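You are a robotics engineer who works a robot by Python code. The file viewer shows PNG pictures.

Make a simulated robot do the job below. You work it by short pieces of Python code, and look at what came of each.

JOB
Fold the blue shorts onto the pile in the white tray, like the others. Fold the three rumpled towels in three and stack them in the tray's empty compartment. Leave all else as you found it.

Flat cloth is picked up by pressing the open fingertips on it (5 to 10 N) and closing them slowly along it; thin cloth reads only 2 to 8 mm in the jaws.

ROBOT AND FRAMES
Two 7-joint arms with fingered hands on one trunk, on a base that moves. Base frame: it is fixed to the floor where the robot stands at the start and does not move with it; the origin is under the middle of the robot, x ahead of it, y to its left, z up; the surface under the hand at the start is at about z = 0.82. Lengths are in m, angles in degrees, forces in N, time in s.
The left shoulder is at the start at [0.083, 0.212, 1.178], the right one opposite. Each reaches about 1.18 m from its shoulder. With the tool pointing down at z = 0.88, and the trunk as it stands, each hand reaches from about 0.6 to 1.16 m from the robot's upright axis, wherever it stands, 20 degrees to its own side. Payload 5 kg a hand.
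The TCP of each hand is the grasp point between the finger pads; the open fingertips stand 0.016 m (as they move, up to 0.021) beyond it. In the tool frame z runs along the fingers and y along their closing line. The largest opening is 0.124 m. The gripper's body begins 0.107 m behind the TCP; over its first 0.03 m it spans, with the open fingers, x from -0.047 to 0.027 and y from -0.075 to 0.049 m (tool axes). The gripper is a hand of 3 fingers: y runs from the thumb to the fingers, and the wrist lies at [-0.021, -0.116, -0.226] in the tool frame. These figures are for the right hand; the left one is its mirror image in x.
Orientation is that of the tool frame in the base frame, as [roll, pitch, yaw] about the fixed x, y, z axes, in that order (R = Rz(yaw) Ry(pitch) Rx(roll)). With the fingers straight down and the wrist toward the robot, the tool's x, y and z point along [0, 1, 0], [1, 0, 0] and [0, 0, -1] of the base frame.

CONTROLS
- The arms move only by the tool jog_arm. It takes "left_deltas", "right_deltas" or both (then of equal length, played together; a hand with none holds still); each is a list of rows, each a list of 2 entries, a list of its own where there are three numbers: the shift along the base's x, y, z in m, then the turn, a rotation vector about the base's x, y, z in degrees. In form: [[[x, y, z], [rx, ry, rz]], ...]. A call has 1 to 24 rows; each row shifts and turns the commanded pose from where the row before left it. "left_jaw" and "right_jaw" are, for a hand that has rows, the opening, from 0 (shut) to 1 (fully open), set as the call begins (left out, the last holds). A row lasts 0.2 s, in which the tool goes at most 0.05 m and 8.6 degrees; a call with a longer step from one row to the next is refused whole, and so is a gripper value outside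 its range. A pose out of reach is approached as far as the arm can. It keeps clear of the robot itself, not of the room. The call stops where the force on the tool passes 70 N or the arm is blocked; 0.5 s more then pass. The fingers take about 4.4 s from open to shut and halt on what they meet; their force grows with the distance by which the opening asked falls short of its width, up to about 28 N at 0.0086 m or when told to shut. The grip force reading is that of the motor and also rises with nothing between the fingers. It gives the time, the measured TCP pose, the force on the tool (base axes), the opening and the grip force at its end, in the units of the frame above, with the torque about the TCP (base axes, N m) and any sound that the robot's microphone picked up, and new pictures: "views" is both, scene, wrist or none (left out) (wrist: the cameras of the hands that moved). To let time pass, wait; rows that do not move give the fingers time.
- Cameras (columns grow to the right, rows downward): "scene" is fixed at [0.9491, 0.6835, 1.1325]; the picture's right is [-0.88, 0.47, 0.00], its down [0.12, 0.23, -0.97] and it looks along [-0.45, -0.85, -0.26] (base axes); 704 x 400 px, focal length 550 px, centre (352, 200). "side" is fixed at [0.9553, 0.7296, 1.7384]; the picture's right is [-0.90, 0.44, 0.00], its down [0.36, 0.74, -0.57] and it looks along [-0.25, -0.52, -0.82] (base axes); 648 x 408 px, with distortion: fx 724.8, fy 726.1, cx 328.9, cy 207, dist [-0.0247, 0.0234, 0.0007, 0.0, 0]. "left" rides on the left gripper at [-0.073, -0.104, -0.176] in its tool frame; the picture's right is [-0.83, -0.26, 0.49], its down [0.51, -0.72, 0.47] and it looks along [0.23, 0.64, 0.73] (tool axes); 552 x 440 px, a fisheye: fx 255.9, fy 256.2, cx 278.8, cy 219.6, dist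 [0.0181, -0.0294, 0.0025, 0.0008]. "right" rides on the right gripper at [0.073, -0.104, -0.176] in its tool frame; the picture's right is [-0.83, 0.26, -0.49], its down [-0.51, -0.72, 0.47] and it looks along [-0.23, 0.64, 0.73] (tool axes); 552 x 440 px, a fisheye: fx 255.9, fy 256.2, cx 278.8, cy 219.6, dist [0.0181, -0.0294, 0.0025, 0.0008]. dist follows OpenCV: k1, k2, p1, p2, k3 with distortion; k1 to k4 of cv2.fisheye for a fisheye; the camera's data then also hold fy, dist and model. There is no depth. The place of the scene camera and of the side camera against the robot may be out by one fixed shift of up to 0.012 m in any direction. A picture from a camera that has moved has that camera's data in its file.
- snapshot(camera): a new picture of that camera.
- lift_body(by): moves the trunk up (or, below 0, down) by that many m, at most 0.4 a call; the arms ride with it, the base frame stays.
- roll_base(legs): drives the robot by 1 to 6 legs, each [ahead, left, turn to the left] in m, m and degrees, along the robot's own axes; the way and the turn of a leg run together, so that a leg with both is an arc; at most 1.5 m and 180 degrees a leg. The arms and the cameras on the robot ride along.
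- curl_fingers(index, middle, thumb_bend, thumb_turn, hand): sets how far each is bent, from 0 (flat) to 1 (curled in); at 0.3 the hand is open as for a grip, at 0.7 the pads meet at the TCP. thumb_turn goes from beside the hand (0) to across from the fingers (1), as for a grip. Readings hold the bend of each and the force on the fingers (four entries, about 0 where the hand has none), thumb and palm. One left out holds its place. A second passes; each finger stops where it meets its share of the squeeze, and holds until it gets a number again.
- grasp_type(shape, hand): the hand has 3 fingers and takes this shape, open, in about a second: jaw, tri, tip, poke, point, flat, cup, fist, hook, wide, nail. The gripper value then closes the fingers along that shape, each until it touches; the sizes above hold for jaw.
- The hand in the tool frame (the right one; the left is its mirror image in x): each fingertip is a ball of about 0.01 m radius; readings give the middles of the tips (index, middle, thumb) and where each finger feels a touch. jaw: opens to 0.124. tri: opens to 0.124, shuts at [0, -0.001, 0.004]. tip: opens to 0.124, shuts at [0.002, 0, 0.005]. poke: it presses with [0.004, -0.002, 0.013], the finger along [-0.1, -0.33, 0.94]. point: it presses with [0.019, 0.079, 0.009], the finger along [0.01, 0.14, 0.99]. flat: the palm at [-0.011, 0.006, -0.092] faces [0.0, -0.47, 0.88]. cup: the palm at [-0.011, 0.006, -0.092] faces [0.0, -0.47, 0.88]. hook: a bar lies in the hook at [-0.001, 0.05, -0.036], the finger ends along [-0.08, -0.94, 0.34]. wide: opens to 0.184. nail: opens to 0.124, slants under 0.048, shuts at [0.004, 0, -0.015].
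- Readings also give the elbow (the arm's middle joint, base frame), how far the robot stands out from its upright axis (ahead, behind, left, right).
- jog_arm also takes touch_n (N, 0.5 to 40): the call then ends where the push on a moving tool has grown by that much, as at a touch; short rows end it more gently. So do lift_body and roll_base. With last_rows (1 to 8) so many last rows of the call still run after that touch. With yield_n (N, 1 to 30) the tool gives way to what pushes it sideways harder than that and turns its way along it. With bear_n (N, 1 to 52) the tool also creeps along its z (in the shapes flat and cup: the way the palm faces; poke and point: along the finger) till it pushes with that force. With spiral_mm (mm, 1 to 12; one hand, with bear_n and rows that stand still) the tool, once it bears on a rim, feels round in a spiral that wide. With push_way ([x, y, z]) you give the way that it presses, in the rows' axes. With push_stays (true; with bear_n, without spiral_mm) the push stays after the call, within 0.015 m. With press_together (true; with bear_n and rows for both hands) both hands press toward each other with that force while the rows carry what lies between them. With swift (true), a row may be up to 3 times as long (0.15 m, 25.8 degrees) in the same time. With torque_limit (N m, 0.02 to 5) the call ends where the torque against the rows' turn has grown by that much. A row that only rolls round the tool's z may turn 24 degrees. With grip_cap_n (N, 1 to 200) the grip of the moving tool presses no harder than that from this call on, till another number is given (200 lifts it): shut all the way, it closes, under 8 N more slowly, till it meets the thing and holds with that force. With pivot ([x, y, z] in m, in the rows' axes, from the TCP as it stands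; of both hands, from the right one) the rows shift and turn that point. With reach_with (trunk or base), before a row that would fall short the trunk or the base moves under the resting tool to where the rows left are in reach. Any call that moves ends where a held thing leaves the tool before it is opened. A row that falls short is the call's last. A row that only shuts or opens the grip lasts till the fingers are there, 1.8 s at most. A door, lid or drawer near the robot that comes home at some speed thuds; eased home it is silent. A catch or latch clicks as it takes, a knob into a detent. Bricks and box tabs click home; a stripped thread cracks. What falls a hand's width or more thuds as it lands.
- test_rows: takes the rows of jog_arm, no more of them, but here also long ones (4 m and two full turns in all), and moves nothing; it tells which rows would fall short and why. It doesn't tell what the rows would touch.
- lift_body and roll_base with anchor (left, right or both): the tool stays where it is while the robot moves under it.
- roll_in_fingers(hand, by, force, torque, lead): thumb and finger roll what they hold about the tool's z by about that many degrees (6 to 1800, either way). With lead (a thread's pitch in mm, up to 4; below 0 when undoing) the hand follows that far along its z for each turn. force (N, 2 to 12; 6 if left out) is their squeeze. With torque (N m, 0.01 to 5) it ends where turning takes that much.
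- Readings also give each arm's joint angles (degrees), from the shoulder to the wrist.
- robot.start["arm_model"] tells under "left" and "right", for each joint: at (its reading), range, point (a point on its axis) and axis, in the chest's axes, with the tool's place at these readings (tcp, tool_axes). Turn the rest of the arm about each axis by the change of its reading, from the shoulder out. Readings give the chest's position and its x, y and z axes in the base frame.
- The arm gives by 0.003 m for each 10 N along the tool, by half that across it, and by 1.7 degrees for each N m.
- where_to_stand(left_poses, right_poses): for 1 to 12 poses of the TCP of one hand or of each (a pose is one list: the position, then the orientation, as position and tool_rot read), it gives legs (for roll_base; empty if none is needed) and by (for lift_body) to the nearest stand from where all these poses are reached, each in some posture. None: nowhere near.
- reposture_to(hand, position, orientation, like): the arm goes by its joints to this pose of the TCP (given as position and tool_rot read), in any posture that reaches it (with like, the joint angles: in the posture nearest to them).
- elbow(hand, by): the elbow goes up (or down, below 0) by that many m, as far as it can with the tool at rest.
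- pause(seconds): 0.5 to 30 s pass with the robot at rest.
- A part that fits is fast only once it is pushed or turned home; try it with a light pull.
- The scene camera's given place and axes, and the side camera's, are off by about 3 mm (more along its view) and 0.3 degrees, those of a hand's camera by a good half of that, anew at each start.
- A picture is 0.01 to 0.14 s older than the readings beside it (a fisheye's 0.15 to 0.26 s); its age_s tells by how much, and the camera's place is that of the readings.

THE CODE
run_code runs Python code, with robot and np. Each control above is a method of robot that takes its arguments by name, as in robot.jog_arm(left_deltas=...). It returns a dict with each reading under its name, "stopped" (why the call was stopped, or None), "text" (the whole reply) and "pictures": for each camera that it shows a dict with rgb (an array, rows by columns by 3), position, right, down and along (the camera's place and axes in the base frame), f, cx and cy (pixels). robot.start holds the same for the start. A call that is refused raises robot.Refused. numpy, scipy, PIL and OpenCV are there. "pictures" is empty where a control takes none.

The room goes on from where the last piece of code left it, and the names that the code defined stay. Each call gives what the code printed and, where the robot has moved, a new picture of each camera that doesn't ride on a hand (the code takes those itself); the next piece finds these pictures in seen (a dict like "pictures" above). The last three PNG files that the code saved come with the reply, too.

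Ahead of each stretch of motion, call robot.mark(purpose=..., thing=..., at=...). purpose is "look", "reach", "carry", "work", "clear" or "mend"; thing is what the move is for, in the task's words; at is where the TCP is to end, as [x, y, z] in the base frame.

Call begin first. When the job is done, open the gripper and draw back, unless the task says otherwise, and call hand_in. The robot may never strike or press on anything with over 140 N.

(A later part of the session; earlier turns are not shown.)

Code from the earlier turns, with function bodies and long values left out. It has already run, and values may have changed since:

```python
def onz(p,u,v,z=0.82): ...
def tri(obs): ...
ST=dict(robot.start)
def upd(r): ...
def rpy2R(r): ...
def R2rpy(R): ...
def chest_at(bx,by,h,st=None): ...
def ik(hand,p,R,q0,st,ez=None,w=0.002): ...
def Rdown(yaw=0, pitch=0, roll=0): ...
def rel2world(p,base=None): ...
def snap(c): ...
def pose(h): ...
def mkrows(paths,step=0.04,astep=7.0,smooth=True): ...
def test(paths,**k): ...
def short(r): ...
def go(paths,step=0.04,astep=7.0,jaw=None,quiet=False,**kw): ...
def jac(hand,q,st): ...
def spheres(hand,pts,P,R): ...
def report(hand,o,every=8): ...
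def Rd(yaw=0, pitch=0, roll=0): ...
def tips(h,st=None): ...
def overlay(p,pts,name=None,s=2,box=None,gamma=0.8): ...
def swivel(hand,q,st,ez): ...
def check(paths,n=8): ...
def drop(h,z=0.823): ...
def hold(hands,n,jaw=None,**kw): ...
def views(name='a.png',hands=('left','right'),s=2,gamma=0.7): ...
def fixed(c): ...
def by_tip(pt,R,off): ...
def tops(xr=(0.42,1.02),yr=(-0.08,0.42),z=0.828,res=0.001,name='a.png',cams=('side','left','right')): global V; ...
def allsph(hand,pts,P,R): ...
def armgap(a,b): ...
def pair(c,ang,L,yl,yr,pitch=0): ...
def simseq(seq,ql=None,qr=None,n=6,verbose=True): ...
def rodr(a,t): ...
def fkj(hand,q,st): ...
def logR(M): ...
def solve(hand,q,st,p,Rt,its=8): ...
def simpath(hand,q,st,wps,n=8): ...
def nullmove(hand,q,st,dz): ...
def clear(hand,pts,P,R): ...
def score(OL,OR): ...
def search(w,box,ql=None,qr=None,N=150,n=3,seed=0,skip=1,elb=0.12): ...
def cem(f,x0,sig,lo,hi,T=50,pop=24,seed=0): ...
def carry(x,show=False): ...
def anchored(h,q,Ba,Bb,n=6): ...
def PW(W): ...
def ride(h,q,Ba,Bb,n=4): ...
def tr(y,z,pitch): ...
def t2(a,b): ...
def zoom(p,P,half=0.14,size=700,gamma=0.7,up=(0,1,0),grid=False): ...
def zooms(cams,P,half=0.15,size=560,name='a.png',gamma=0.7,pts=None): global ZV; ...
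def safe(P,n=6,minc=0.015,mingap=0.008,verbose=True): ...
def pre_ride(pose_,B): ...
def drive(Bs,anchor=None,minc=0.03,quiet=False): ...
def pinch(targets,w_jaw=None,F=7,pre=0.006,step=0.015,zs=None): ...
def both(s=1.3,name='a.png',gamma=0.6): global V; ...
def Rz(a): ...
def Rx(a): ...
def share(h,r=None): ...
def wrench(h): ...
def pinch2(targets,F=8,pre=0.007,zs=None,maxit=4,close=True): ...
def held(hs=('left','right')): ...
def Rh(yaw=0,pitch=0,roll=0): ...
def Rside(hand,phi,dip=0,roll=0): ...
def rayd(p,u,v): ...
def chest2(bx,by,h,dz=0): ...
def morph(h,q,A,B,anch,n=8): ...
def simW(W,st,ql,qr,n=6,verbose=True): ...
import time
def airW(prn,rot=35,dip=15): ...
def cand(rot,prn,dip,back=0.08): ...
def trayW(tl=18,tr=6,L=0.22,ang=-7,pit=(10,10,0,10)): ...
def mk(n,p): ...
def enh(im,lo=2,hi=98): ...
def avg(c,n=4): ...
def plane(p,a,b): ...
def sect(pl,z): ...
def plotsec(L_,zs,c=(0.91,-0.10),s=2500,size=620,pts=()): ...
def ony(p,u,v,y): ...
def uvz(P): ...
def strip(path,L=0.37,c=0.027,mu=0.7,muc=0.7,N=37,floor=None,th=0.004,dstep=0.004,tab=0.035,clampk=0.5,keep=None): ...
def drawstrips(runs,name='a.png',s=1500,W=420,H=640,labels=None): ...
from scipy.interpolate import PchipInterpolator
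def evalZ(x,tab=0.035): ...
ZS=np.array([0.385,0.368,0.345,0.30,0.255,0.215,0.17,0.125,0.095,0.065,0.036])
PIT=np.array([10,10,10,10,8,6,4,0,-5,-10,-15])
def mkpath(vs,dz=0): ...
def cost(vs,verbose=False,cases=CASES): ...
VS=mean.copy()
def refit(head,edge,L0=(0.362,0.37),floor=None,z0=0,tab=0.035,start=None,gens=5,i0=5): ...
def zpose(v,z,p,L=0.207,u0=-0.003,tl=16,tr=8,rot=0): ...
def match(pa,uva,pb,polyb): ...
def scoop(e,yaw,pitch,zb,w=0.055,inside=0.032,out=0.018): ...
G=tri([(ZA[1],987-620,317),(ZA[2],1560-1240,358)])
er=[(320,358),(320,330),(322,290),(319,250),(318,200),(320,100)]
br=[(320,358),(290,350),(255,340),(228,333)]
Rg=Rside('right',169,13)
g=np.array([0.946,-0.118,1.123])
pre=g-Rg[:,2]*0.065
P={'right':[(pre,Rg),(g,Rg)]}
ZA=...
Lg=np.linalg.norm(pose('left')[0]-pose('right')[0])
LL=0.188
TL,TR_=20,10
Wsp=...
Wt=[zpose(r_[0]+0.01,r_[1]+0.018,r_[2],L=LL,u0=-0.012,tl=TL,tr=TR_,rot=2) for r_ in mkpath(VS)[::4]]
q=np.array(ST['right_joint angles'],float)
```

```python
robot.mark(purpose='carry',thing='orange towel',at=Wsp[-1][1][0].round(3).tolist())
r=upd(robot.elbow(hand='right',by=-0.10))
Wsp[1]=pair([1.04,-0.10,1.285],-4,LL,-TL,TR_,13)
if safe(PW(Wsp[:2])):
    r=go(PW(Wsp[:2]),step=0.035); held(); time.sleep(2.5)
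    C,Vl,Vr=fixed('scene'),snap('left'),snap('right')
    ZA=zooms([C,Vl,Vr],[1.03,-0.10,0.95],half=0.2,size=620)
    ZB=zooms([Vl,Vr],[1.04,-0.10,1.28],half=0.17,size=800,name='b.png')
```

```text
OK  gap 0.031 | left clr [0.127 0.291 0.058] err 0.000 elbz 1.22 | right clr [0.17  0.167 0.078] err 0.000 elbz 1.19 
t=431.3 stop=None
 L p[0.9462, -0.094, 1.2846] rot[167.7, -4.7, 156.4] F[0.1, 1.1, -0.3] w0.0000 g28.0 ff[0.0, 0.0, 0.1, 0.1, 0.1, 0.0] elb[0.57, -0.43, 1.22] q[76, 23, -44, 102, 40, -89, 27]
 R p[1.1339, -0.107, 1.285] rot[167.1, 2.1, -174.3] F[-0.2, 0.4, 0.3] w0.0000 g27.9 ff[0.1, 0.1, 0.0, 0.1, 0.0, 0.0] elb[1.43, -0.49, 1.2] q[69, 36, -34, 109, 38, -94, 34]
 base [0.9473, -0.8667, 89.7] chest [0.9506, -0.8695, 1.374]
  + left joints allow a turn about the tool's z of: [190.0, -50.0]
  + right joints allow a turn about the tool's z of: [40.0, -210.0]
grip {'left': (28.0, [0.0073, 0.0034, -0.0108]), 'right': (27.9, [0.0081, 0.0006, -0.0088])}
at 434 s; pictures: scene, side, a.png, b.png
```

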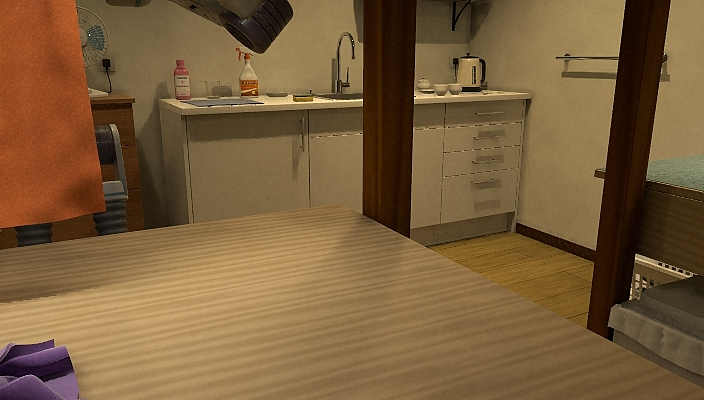

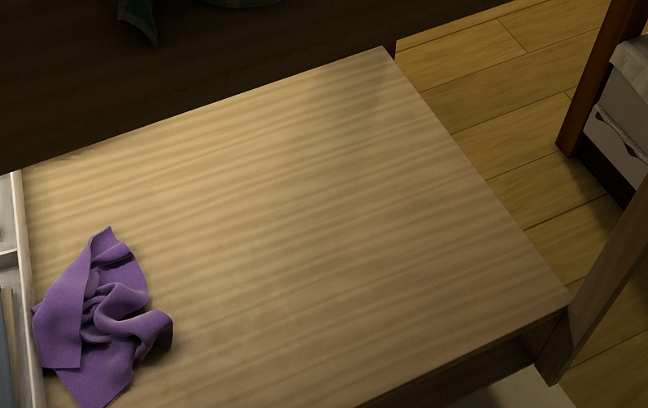

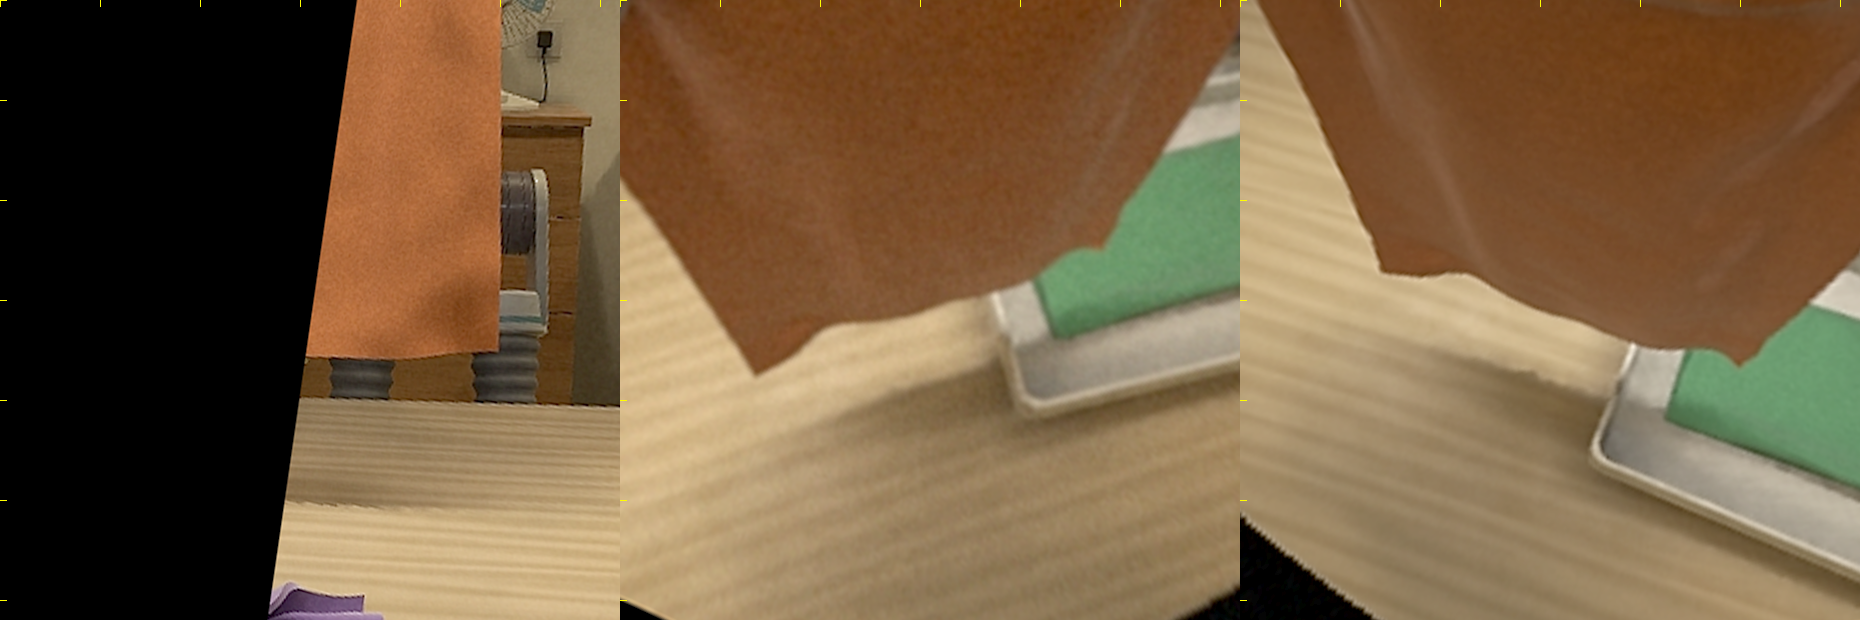

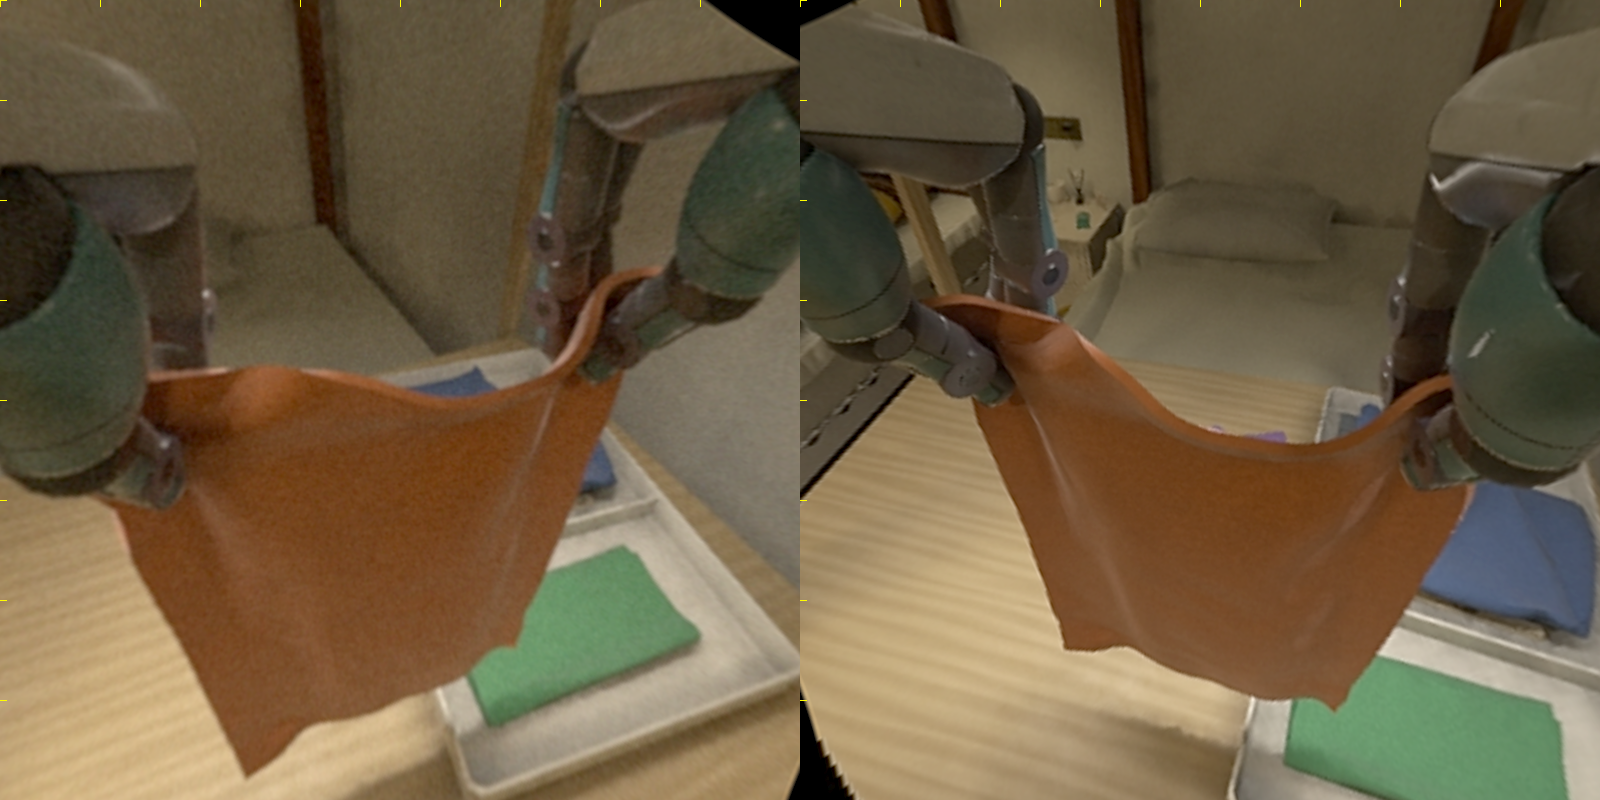

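```python
print('BL',tri([(ZA[0],498,351),(ZA[1],756-620,377),(ZA[2],1380-1240,272)]),tri([(ZA[1],756-620,377),(ZA[2],1380-1240,272)]))
print('BR',tri([(ZA[1],1105-620,249),(ZA[2],1740-1240,367)]))
for uv in [(498,351),(400,358),(310,356),(500,10)]: print(uv,ony(ZA[0],*uv,-0.10))
for k,uvs in [(1,[(136,377),(210,325),(280,315),(350,298),(420,272),(485,249)]),(2,[(140,272),(220,274),(280,300),(380,343),(440,349),(500,367)])]:
    print([onz(ZA[k],*uv,0.925)[:2].round(3).tolist() for uv in uvs])
er=[(150,297),(200,302),(260,322),(320,372),(380,420),(450,443),(520,445),(580,420),(640,380)]
for uv in [(200,375),(280,368),(350,378),(440,400),(520,388),(570,345),(620,275)]: print(match(ZB[0],uv,ZB[1],er))
```

```text
BL (array([ 0.9091, -0.0948,  0.9274]), array([0.0003, 0.0015, 0.0016])) (array([ 0.9107, -0.0974,  0.9357]), array([0.0013, 0.0013]))
BR (array([ 1.1569, -0.102 ,  0.9415]), array([0.0012, 0.0012]))
(498, 351) [ 0.909 -0.1    0.926]
(400, 358) [ 0.972 -0.1    0.92 ]
(310, 356) [ 1.03  -0.1    0.919]
(500, 10) [ 0.915 -0.1    1.138]
[[0.909, -0.093], [0.967, -0.077], [1.013, -0.088], [1.062, -0.094], [1.114, -0.094], [1.163, -0.095]]
[[0.907, -0.095], [0.961, -0.083], [1.006, -0.09], [1.079, -0.102], [1.119, -0.096], [1.16, -0.098]]
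(array([ 0.9663, -0.1064,  1.3225]), array([0., 0.]), array([206., 304.]))
(array([ 0.9906, -0.113 ,  1.3221]), array([0., 0.]), array([260., 322.]))
(array([ 1.0097, -0.1269,  1.3216]), array([0., 0.]), array([297., 353.]))
(array([ 1.0363, -0.1393,  1.3123]), array([0.0001, 0.0001]), array([366., 408.]))
(array([ 1.054 , -0.1569,  1.3243]), array([0., 0.]), array([409., 430.]))
(array([ 1.0454, -0.1807,  1.3579]), array([0., 0.]), array([349., 395.]))
(array([ 1.038 , -0.195 ,  1.3841]), array([0., 0.]), array([266., 327.]))
at 434 s; pictures: none, as the robot has not moved
```

```python
def mkfloor(h1,hv,h2,v0=-0.052,v1=0.080):
    f=PchipInterpolator([-0.3,v0-0.008,v0,v0+0.017,(v0+v1)/2,v1-0.016,v1,v1+0.008,0.3],[0,0,h1*0.6,h1,hv,h2,h2*0.85,0,0]); return lambda v:f(v)
FL1=mkfloor(0.021,0.013,0.022)
def trial(head,Ls=(0.349,0.357,0.365),fl=FL1,c=0.024):
    runs=[strip(head,L=L,c=c,mu=0.8,muc=0.8,floor=fl) for L in Ls]; print([o[-1][-1].round(3).tolist() for o in runs]); return runs
R_=[]
for hd in ([(-0.052,0.40,10),(-0.048,0.381,10),(-0.036,0.371,10),(-0.018,0.361,10),(0.005,0.347,10),(0.028,0.326,10),(0.046,0.302,10),(0.06,0.279,9),(0.066,0.257,8)],
           [(-0.06,0.40,10),(-0.056,0.378,10),(-0.04,0.369,10),(-0.018,0.361,10),(0.005,0.347,10),(0.028,0.326,10),(0.046,0.302,10),(0.06,0.279,9),(0.066,0.257,8)]):
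    R_+=trial(hd)
drawstrips(R_,W=300,s=1200,H=520)
```

```text
[[-0.051, 0.021], [-0.064, 0.011], [-0.068, 0.004]]
[[-0.052, 0.021], [-0.064, 0.011], [-0.068, 0.004]]
at 434 s; pictures: a.png
```

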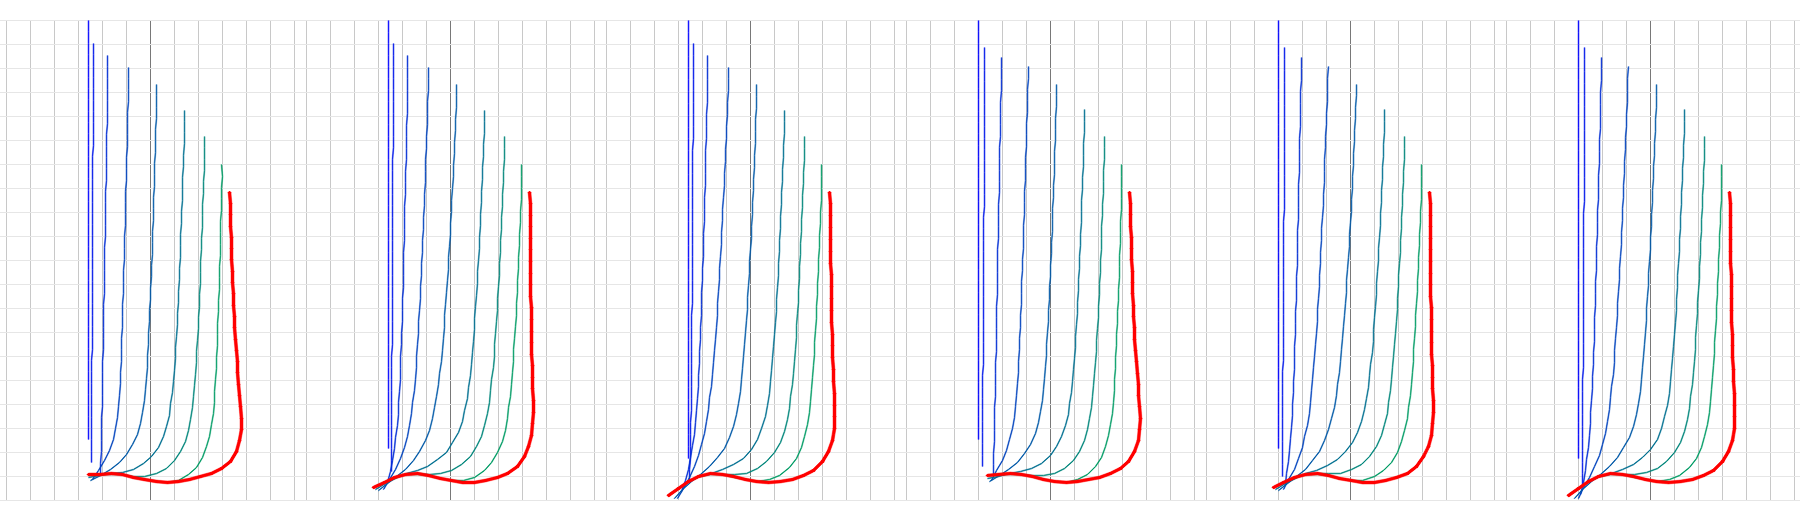

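```python
hd=np.array([(-0.05,0.41,10),(-0.046,0.387,10),(-0.034,0.377,10),(-0.016,0.367,10),(0.007,0.353,10),(0.03,0.331,10),(0.048,0.306,10),(0.062,0.281,9),(0.068,0.258,8)])
trial(hd)
LL=0.197
def zp(r_,rot=2,u0=-0.006): return zpose(*r_,L=LL,u0=u0-0.035*(r_[0]-0.014),tl=18,tr=9,rot=rot)
W0=[zp((-0.045,0.445,11))]; W1=[zp(r_) for r_ in hd]
if safe(PW(W0+W1),n=2):
    r=go(PW(W0),step=0.03,quiet=True); time.sleep(1.5); held()
    Vl,Vr=snap('left'),snap('right'); ZB=zooms([Vl,Vr],[1.26,-0.10,0.9],half=0.23,size=700,name='b.png')
    robot.mark(purpose='work',thing='orange towel',at=W1[-1][1][0].round(3).tolist())
    r=go(PW(W1),step=[0.016,0.01]+[0.014]*7,quiet=True); held()
    time.sleep(0.5)
    Vl,Vr=snap('left'),snap('right')
    ZA=zooms([Vl,Vr],[1.27,-0.10,0.85],half=0.23,size=900)
```

```text
[[-0.038, 0.024], [-0.052, 0.021], [-0.065, 0.009]]
OK  gap 0.033 | left clr [0.187 0.29  0.063] err 0.000 elbz 1.19 | right clr [0.027 0.304 0.093] err 0.000 elbz 1.15 
grip {'left': (28.1, [0.0073, 0.0034, -0.0108]), 'right': (28.1, [0.0084, 0.0006, -0.0088])}
grip {'left': (28.2, [0.0073, 0.0034, -0.0108]), 'right': (27.5, [0.0084, 0.0006, -0.0088])}
at 444 s; pictures: scene, side, b.png, a.png
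```

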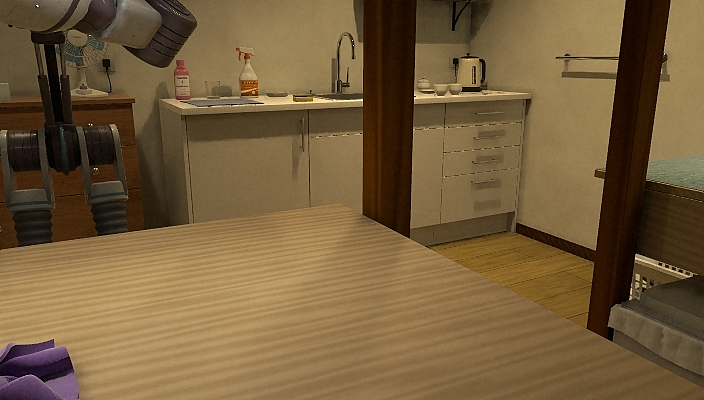

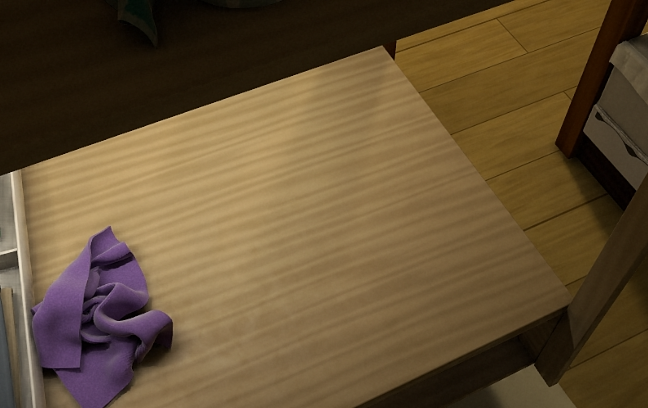

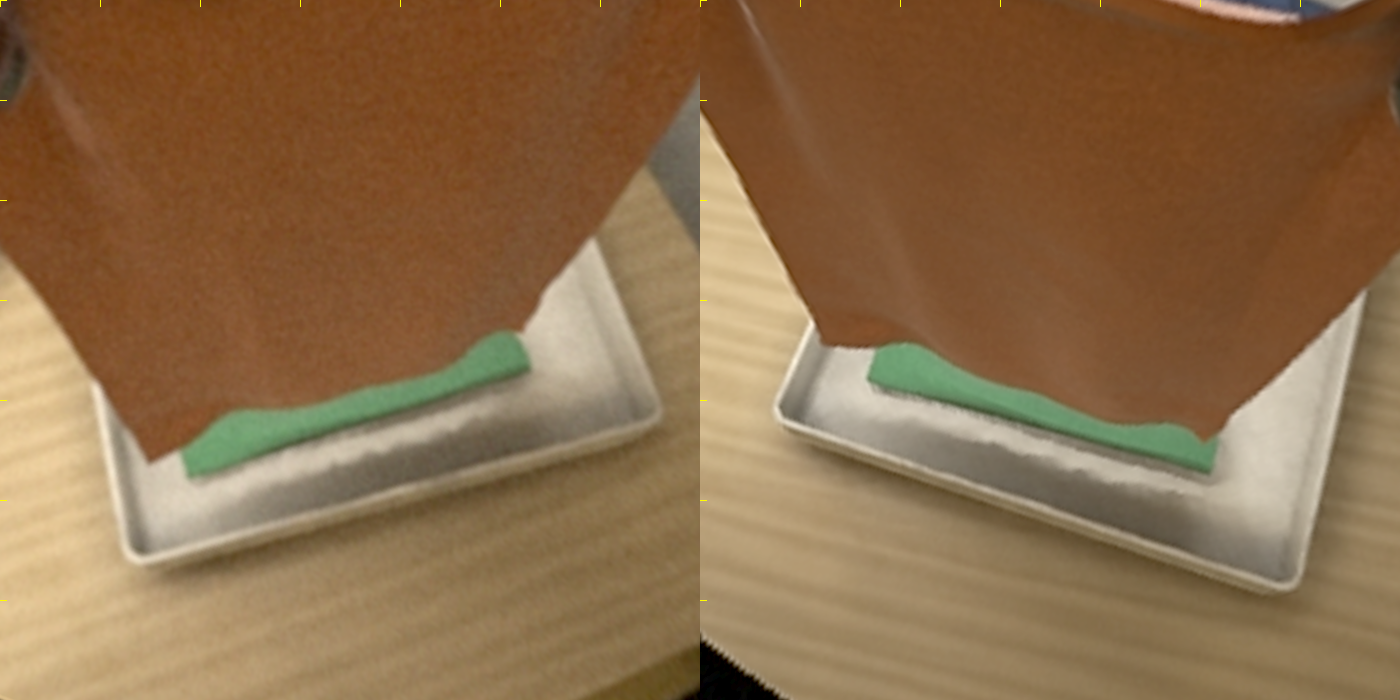

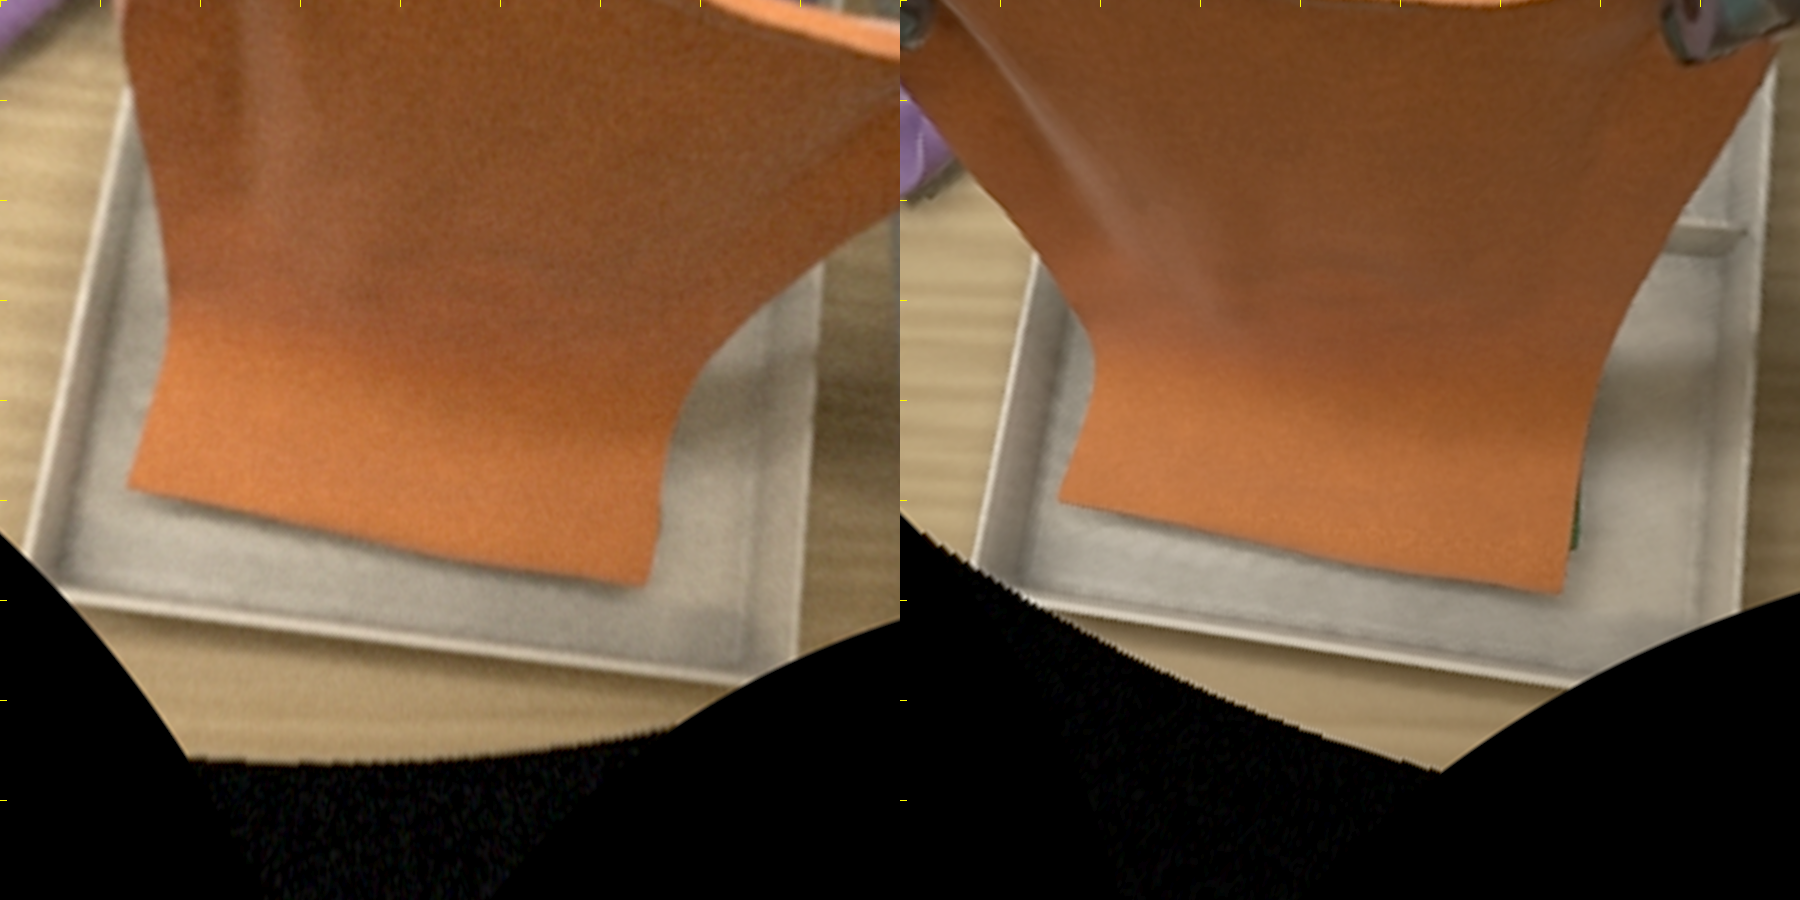

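```python
for a,b in [((127,488),(158,501)),((647,586),(662,594))]:
    X=tri([(ZA[0],*a),(ZA[1],*b)]); print(uvz(X[0]),X[1],[uvz(onz(ZA[k],*uv,0.845)) for k,uv in((0,a),(1,b))])
print('green NR',uvz(onz(ZA[1],678,548,0.84)))
print(uvz(pose('left')[0]),uvz(pose('right')[0]))
```

```text
[-0.152 -0.059  0.844] [0.0015 0.0015] [array([-0.152, -0.057,  0.845]), array([-0.151, -0.06 ,  0.845])]
[ 0.111 -0.071  0.855] [0.0015 0.0015] [array([ 0.115, -0.069,  0.845]), array([ 0.113, -0.072,  0.845])]
green NR [ 0.12  -0.049  0.84 ]
[-0.105  0.065  1.088] [0.092 0.072 1.082]
at 444 s; pictures: none, as the robot has not moved
```

```python
def refit(head,edge,LC,floor=None,z0=0,tab=0.035,start=None,gens=6,i0=5,inset=0.0):
    cases=[]
    for L,c in LC:
        hd=np.array(head,float); kw=dict(L=L,c=c,mu=0.8,muc=0.8,floor=floor)
        for k in range(4):
            e=strip(hd,**kw)[-1][-1,0]; hd[:6,1]+=(edge-e)*0.5*np.array([1,1,1,1,0.8,0.4])
        cases.append((hd,kw))
    def tail(vs):
        k=np.arange(i0-1,len(ZS)); kk=np.linspace(i0-1,len(ZS)-1,2*(len(ZS)-i0)+1)[1:]
        zz=ZS[i0-1:]+z0; zz[0]=head[-1][1]; zz[1]=(zz[0]+zz[2])/2
        return np.stack([PchipInterpolator(k,y)(kk) for y in (np.r_[head[-1][0],vs],zz,PIT[i0-1:])],1)
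    def cst(vs,vb=False):
        E=0; runs=[]
        for hd,kw in cases:
            o=strip(np.vstack([hd,tail(vs)]),**kw); e=evalZ(o[-1],tab); runs.append(o[::2]); E+=(e[0]+inset-e[2])**2+(e[1]-e[3])**2+max(0,max(x[:,0].max() for x in o)-0.105)**2*3
            if vb: print(kw['L'],kw['c'],e.round(3))
        if vb: drawstrips(runs,name='c.png')
        return E/len(cases)+0.002*np.sum(np.diff(np.r_[head[-1][0],vs],2)**2)
    m=VS[i0:]+(edge+0.067)*0.8 if start is None else start; sd=np.full(len(m),0.007); rng=np.random.default_rng(1)
    for g_ in range(gens):
        X_=m+rng.normal(size=(14,len(m)))*sd; cs=np.array([cst(x) for x in X_]); o=np.argsort(cs)[:4]; m=X_[o].mean(0); sd=0.65*sd+0.35*X_[o].std(0)
    cst(m,True); return tail(m)
tl_=refit(hd,-0.064,[(0.358,0.026),(0.366,0.026),(0.362,0.033)],floor=FL1,z0=0.02,tab=0.038,inset=0.004); print(tl_.round(3))
```

```text
0.358 0.026 [-0.065  0.051 -0.071  0.058]
0.366 0.026 [-0.065  0.055 -0.071  0.058]
0.362 0.033 [-0.065  0.053 -0.069  0.055]
[[  0.049   0.241   7.   ]
 [  0.028   0.224   6.   ]
 [  0.006   0.208   5.083]
 [ -0.018   0.19    4.   ]
 [ -0.047   0.167   2.222]
 [ -0.065   0.145   0.   ]
 [ -0.063   0.129  -2.431]
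 [ -0.057   0.115  -5.   ]
 [ -0.039   0.1    -7.5  ]
 [ -0.016   0.085 -10.   ]
 [  0.002   0.07  -12.5  ]
 [  0.017   0.056 -15.   ]]
at 444 s; pictures: c.png
```

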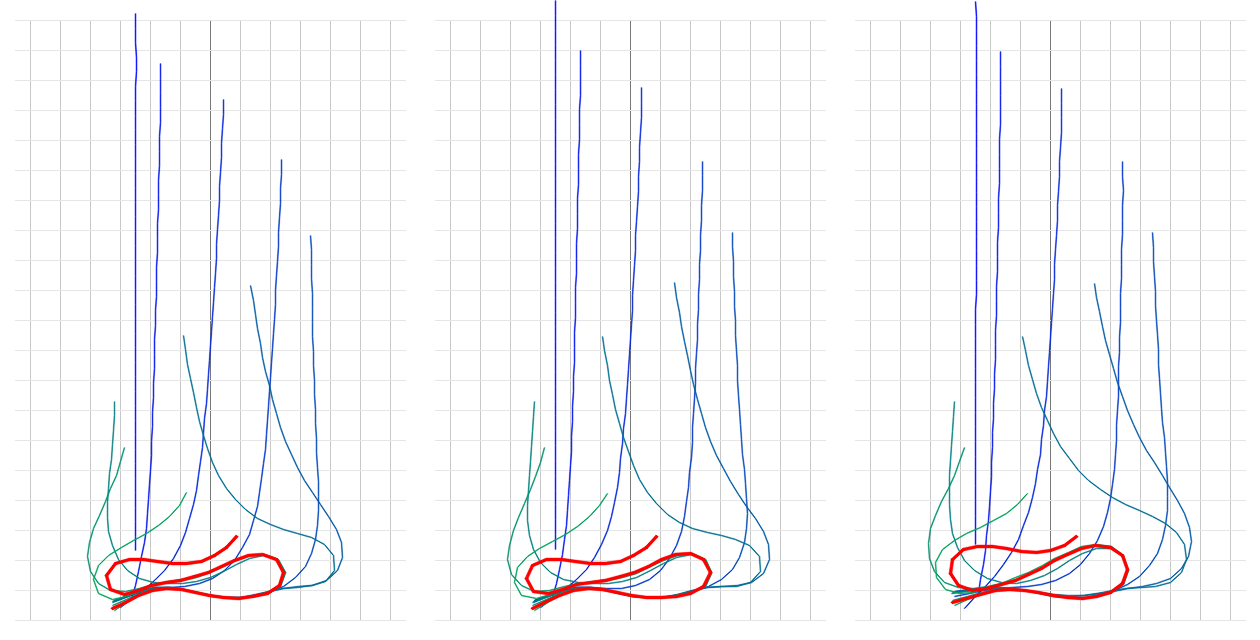

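```python
tl_=refit(hd,-0.064,[(0.358,0.026),(0.366,0.026),(0.362,0.033)],floor=FL1,z0=0.02,tab=0.038,inset=0.006,start=np.array([0.04,-0.005,-0.054,-0.045,-0.008,0.028]),gens=5); print(tl_.round(3))
```

```text
0.358 0.026 [-0.066  0.057 -0.063  0.061]
0.366 0.026 [-0.066  0.062 -0.062  0.061]
0.362 0.033 [-0.066  0.061 -0.06   0.059]
[[  0.046   0.241   7.   ]
 [  0.028   0.224   6.   ]
 [  0.016   0.208   5.083]
 [  0.002   0.19    4.   ]
 [ -0.03    0.167   2.222]
 [ -0.054   0.145   0.   ]
 [ -0.053   0.129  -2.431]
 [ -0.049   0.115  -5.   ]
 [ -0.031   0.1    -7.5  ]
 [ -0.006   0.085 -10.   ]
 [  0.009   0.07  -12.5  ]
 [  0.021   0.056 -15.   ]]
at 444 s; pictures: c.png
```

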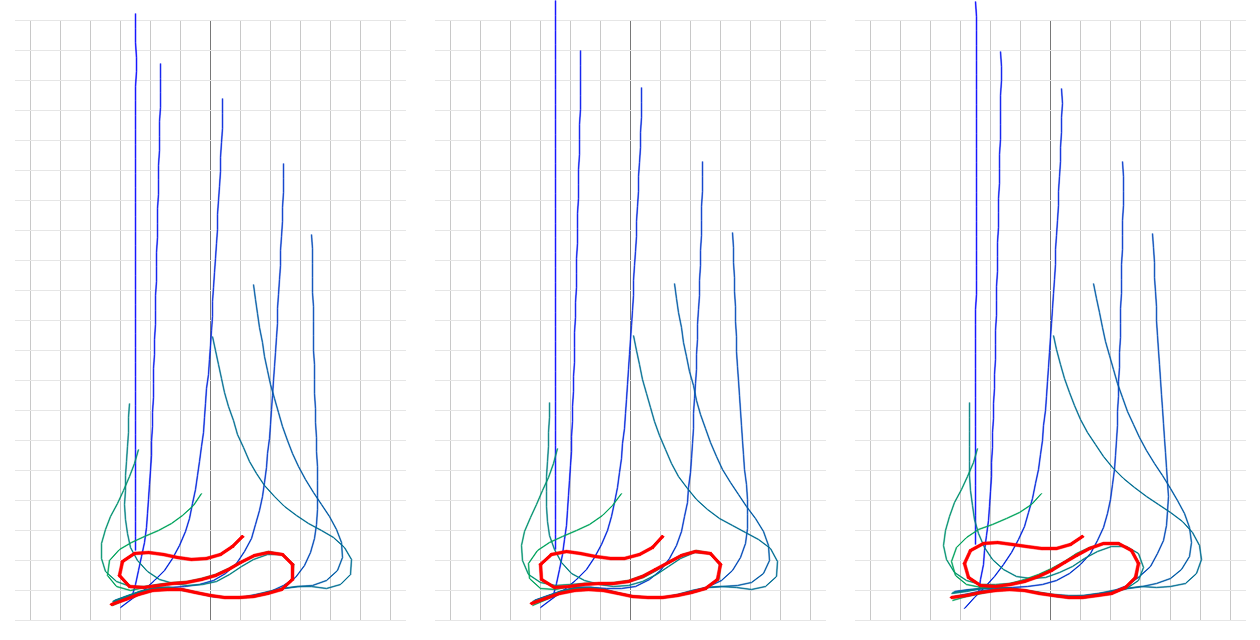

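```python
tl2=tl_.copy(); tl2[:4,0]=[0.056,0.040,0.022,-0.001]
W2=[zpose(*r_,L=LL,u0=-0.008-0.002*min(1,i/3),tl=18,tr=9,rot=2-1.5*min(1,(i+1)/3)) for i,r_ in enumerate(tl2)]
if safe(PW(W2),n=2):
    robot.mark(purpose='work',thing='orange towel',at=W2[-1][1][0].round(3).tolist())
    r=go(PW(W2),step=0.014); held()
    time.sleep(0.4)
    Vl,Vr=snap('left'),snap('right')
    ZA=zooms([Vl,Vr],[1.265,-0.08,0.865],half=0.19,size=900)
```

```text
OK  gap 0.034 | left clr [0.269 0.166 0.087] err 0.000 elbz 1.16 | right clr [0.029 0.162 0.114] err 0.000 elbz 1.11 
t=449.1 stop=None
 L p[1.1662, -0.0507, 0.8846] rot[-165.6, 4.5, 155.1] F[1.8, -0.2, 0.3] w0.0000 g27.7 ff[0.1, 0.0, 0.0, 0.1, 0.0, 0.0] elb[0.82, -0.42, 1.18] q[74, -6, -69, 43, 52, -64, 22]
 R p[1.3626, -0.0759, 0.8794] rot[-165.0, -2.0, -178.7] F[-2.0, 0.4, 0.5] w0.0000 g27.7 ff[0.0, 0.0, 0.0, 0.1, 0.0, 0.0] elb[1.45, -0.57, 1.11] q[52, 39, -33, 70, 48, -73, 10]
 base [0.9473, -0.8667, 89.7] chest [0.9503, -0.8702, 1.3742]
  + left joints allow a turn about the tool's z of: [30.0, -50.0]
  + right joints allow a turn about the tool's z of: [90.0, -70.0]
grip {'left': (27.7, [0.0067, 0.0034, -0.0108]), 'right': (27.7, [0.0084, 0.0006, -0.0078])}
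at 450 s; pictures: scene, side, a.png
```

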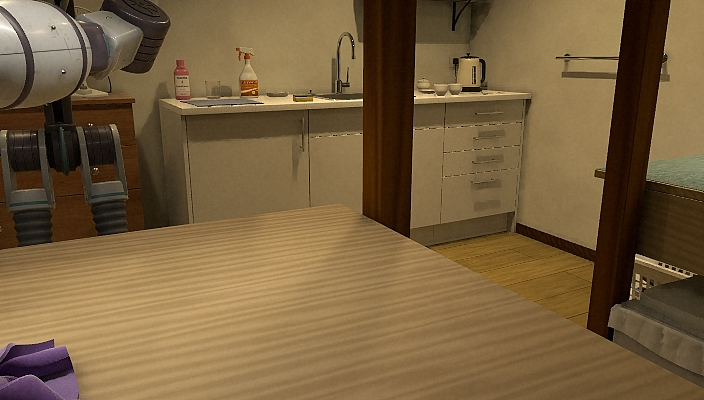

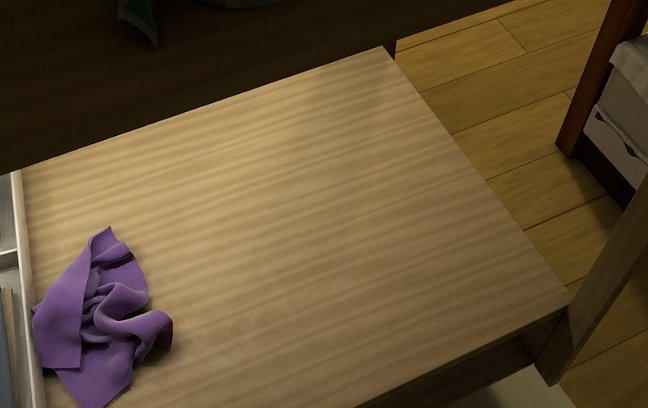

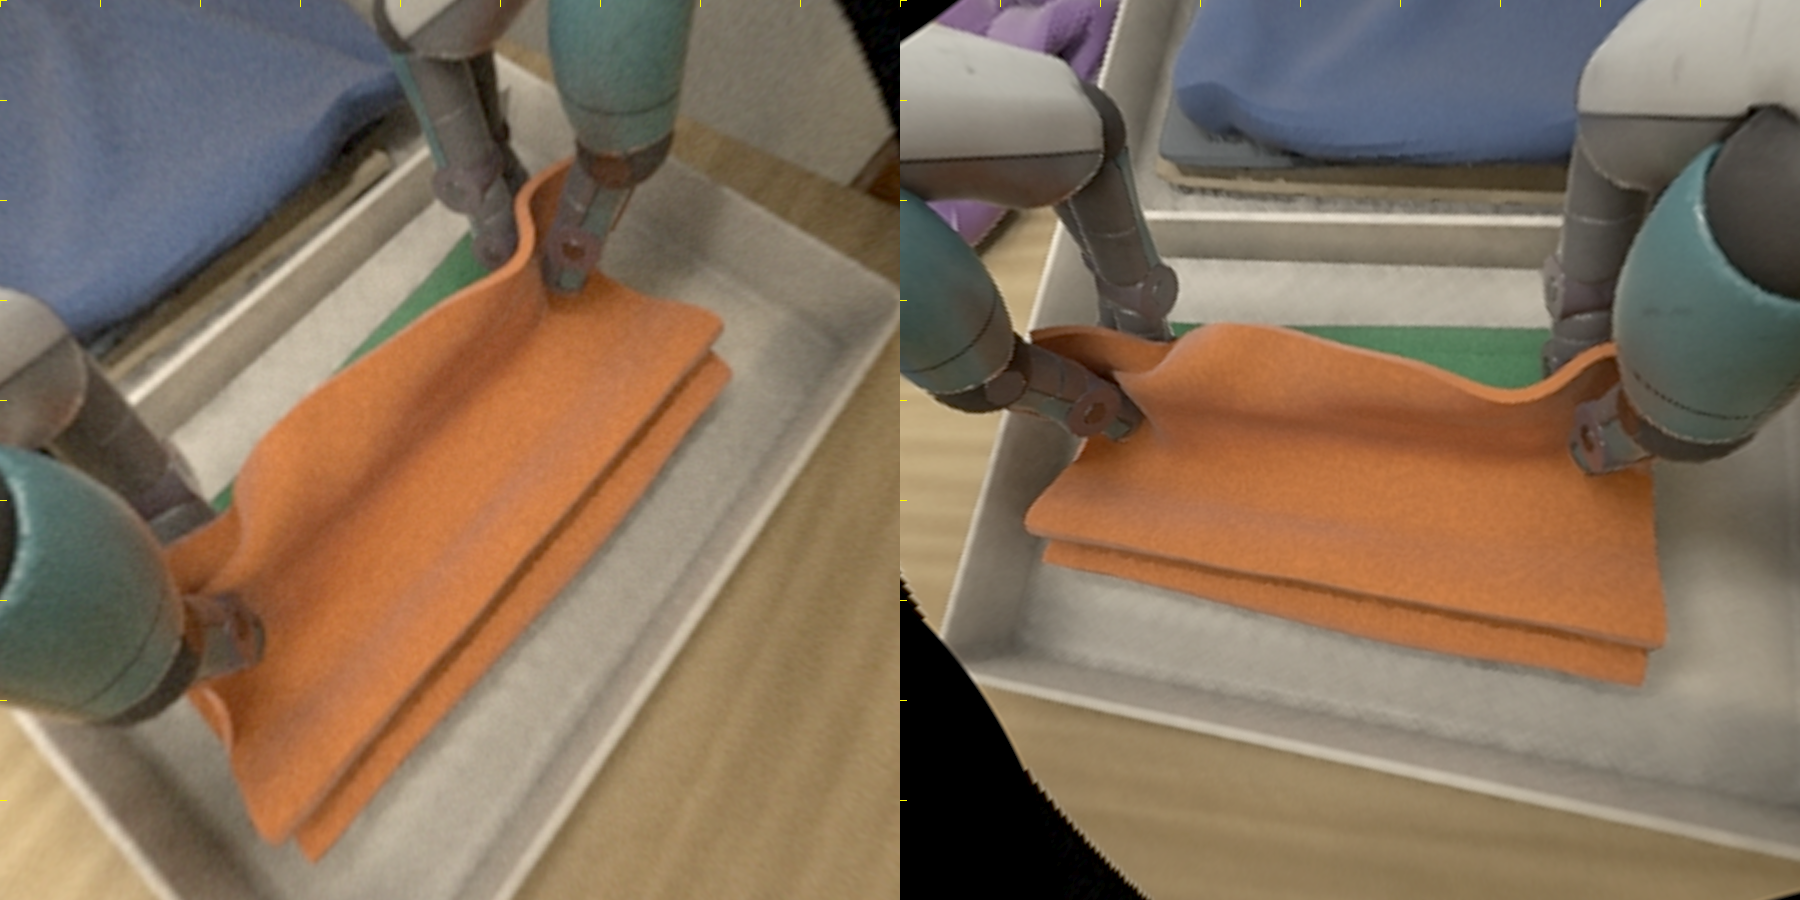

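```python
for nm,a,b in [('edgeL',(313,862),(143,560)),('edgeR',(733,375),(743,685)),('foldL',(280,845),(127,528)),('foldR',(723,325),(765,645))]:
    X=tri([(ZA[0],*a),(ZA[1],*b)]); print(nm,uvz(X[0]),X[1])
print('green far',uvz(onz(ZA[1],450,325,0.84)),uvz(onz(ZA[1],640,328,0.84)))
print(uvz(pose('left')[0]),uvz(pose('right')[0]))
```

```text
edgeL [-0.154 -0.058  0.846] [0.0018 0.0018]
edgeR [ 0.113 -0.07   0.851] [0.0013 0.0013]
foldL [-0.152 -0.045  0.863] [0.0008 0.0008]
foldR [ 0.109 -0.053  0.879] [0.0017 0.0017]
green far [-0.021  0.073  0.84 ] [0.069 0.077 0.84 ]
[-0.11   0.02   0.885] [0.088 0.022 0.879]
at 450 s; pictures: none, as the robot has not moved
```

```python
W3=[zpose(0.036,0.08,-10,u0=-0.01,rot=0.5,L=LL,tl=18,tr=9),zpose(0.035,0.135,0,u0=-0.012,L=0.21,tl=18,tr=9),zpose(0.0,0.21,5,u0=-0.04,L=0.25)]
if safe(PW(W3),n=2):
    robot.mark(purpose='clear',thing='orange towel',at=W3[-1][1][0].round(3).tolist())
    r=hold(['left','right'],1,jaw=0.3)
    r=go(PW(W3),step=[0.015,0.025,0.04])
    time.sleep(0.4)
    Vl,Vr=snap('left'),snap('right')
    ZA=zooms([Vl,Vr],[1.265,-0.08,0.86],half=0.2,size=900)
```

```text
OK  gap 0.034 | left clr [0.201 0.178 0.138] err 0.000 elbz 1.19 | right clr [0.034 0.173 0.176] err 0.000 elbz 1.13 
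t=454.0 stop=None
 L p[1.1087, -0.0647, 1.0394] rot[175.4, -1.1, 156.6] F[0.0, 0.7, 0.3] w0.0365 g0.1 ff[0.0, 0.0, 0.0, 0.1, 0.0, 0.0] elb[0.66, -0.4, 1.22] q[80, 14, -76, 82, 41, -66, 46]
 R p[1.3559, -0.0981, 1.0351] rot[175.0, 0.6, -179.6] F[0.0, 0.4, 0.3] w0.0388 g0.1 ff[0.0, 0.1, 0.0, 0.0, 0.0, 0.0] elb[1.51, -0.63, 1.12] q[45, 49, -25, 97, 42, -70, 23]
 base [0.9473, -0.8667, 89.7] chest [0.9508, -0.8693, 1.3739]
  + left joints allow a turn about the tool's z of: [110.0, -130.0]
  + right joints allow a turn about the tool's z of: [80.0, -190.0]
at 454 s; pictures: scene, side, a.png
```

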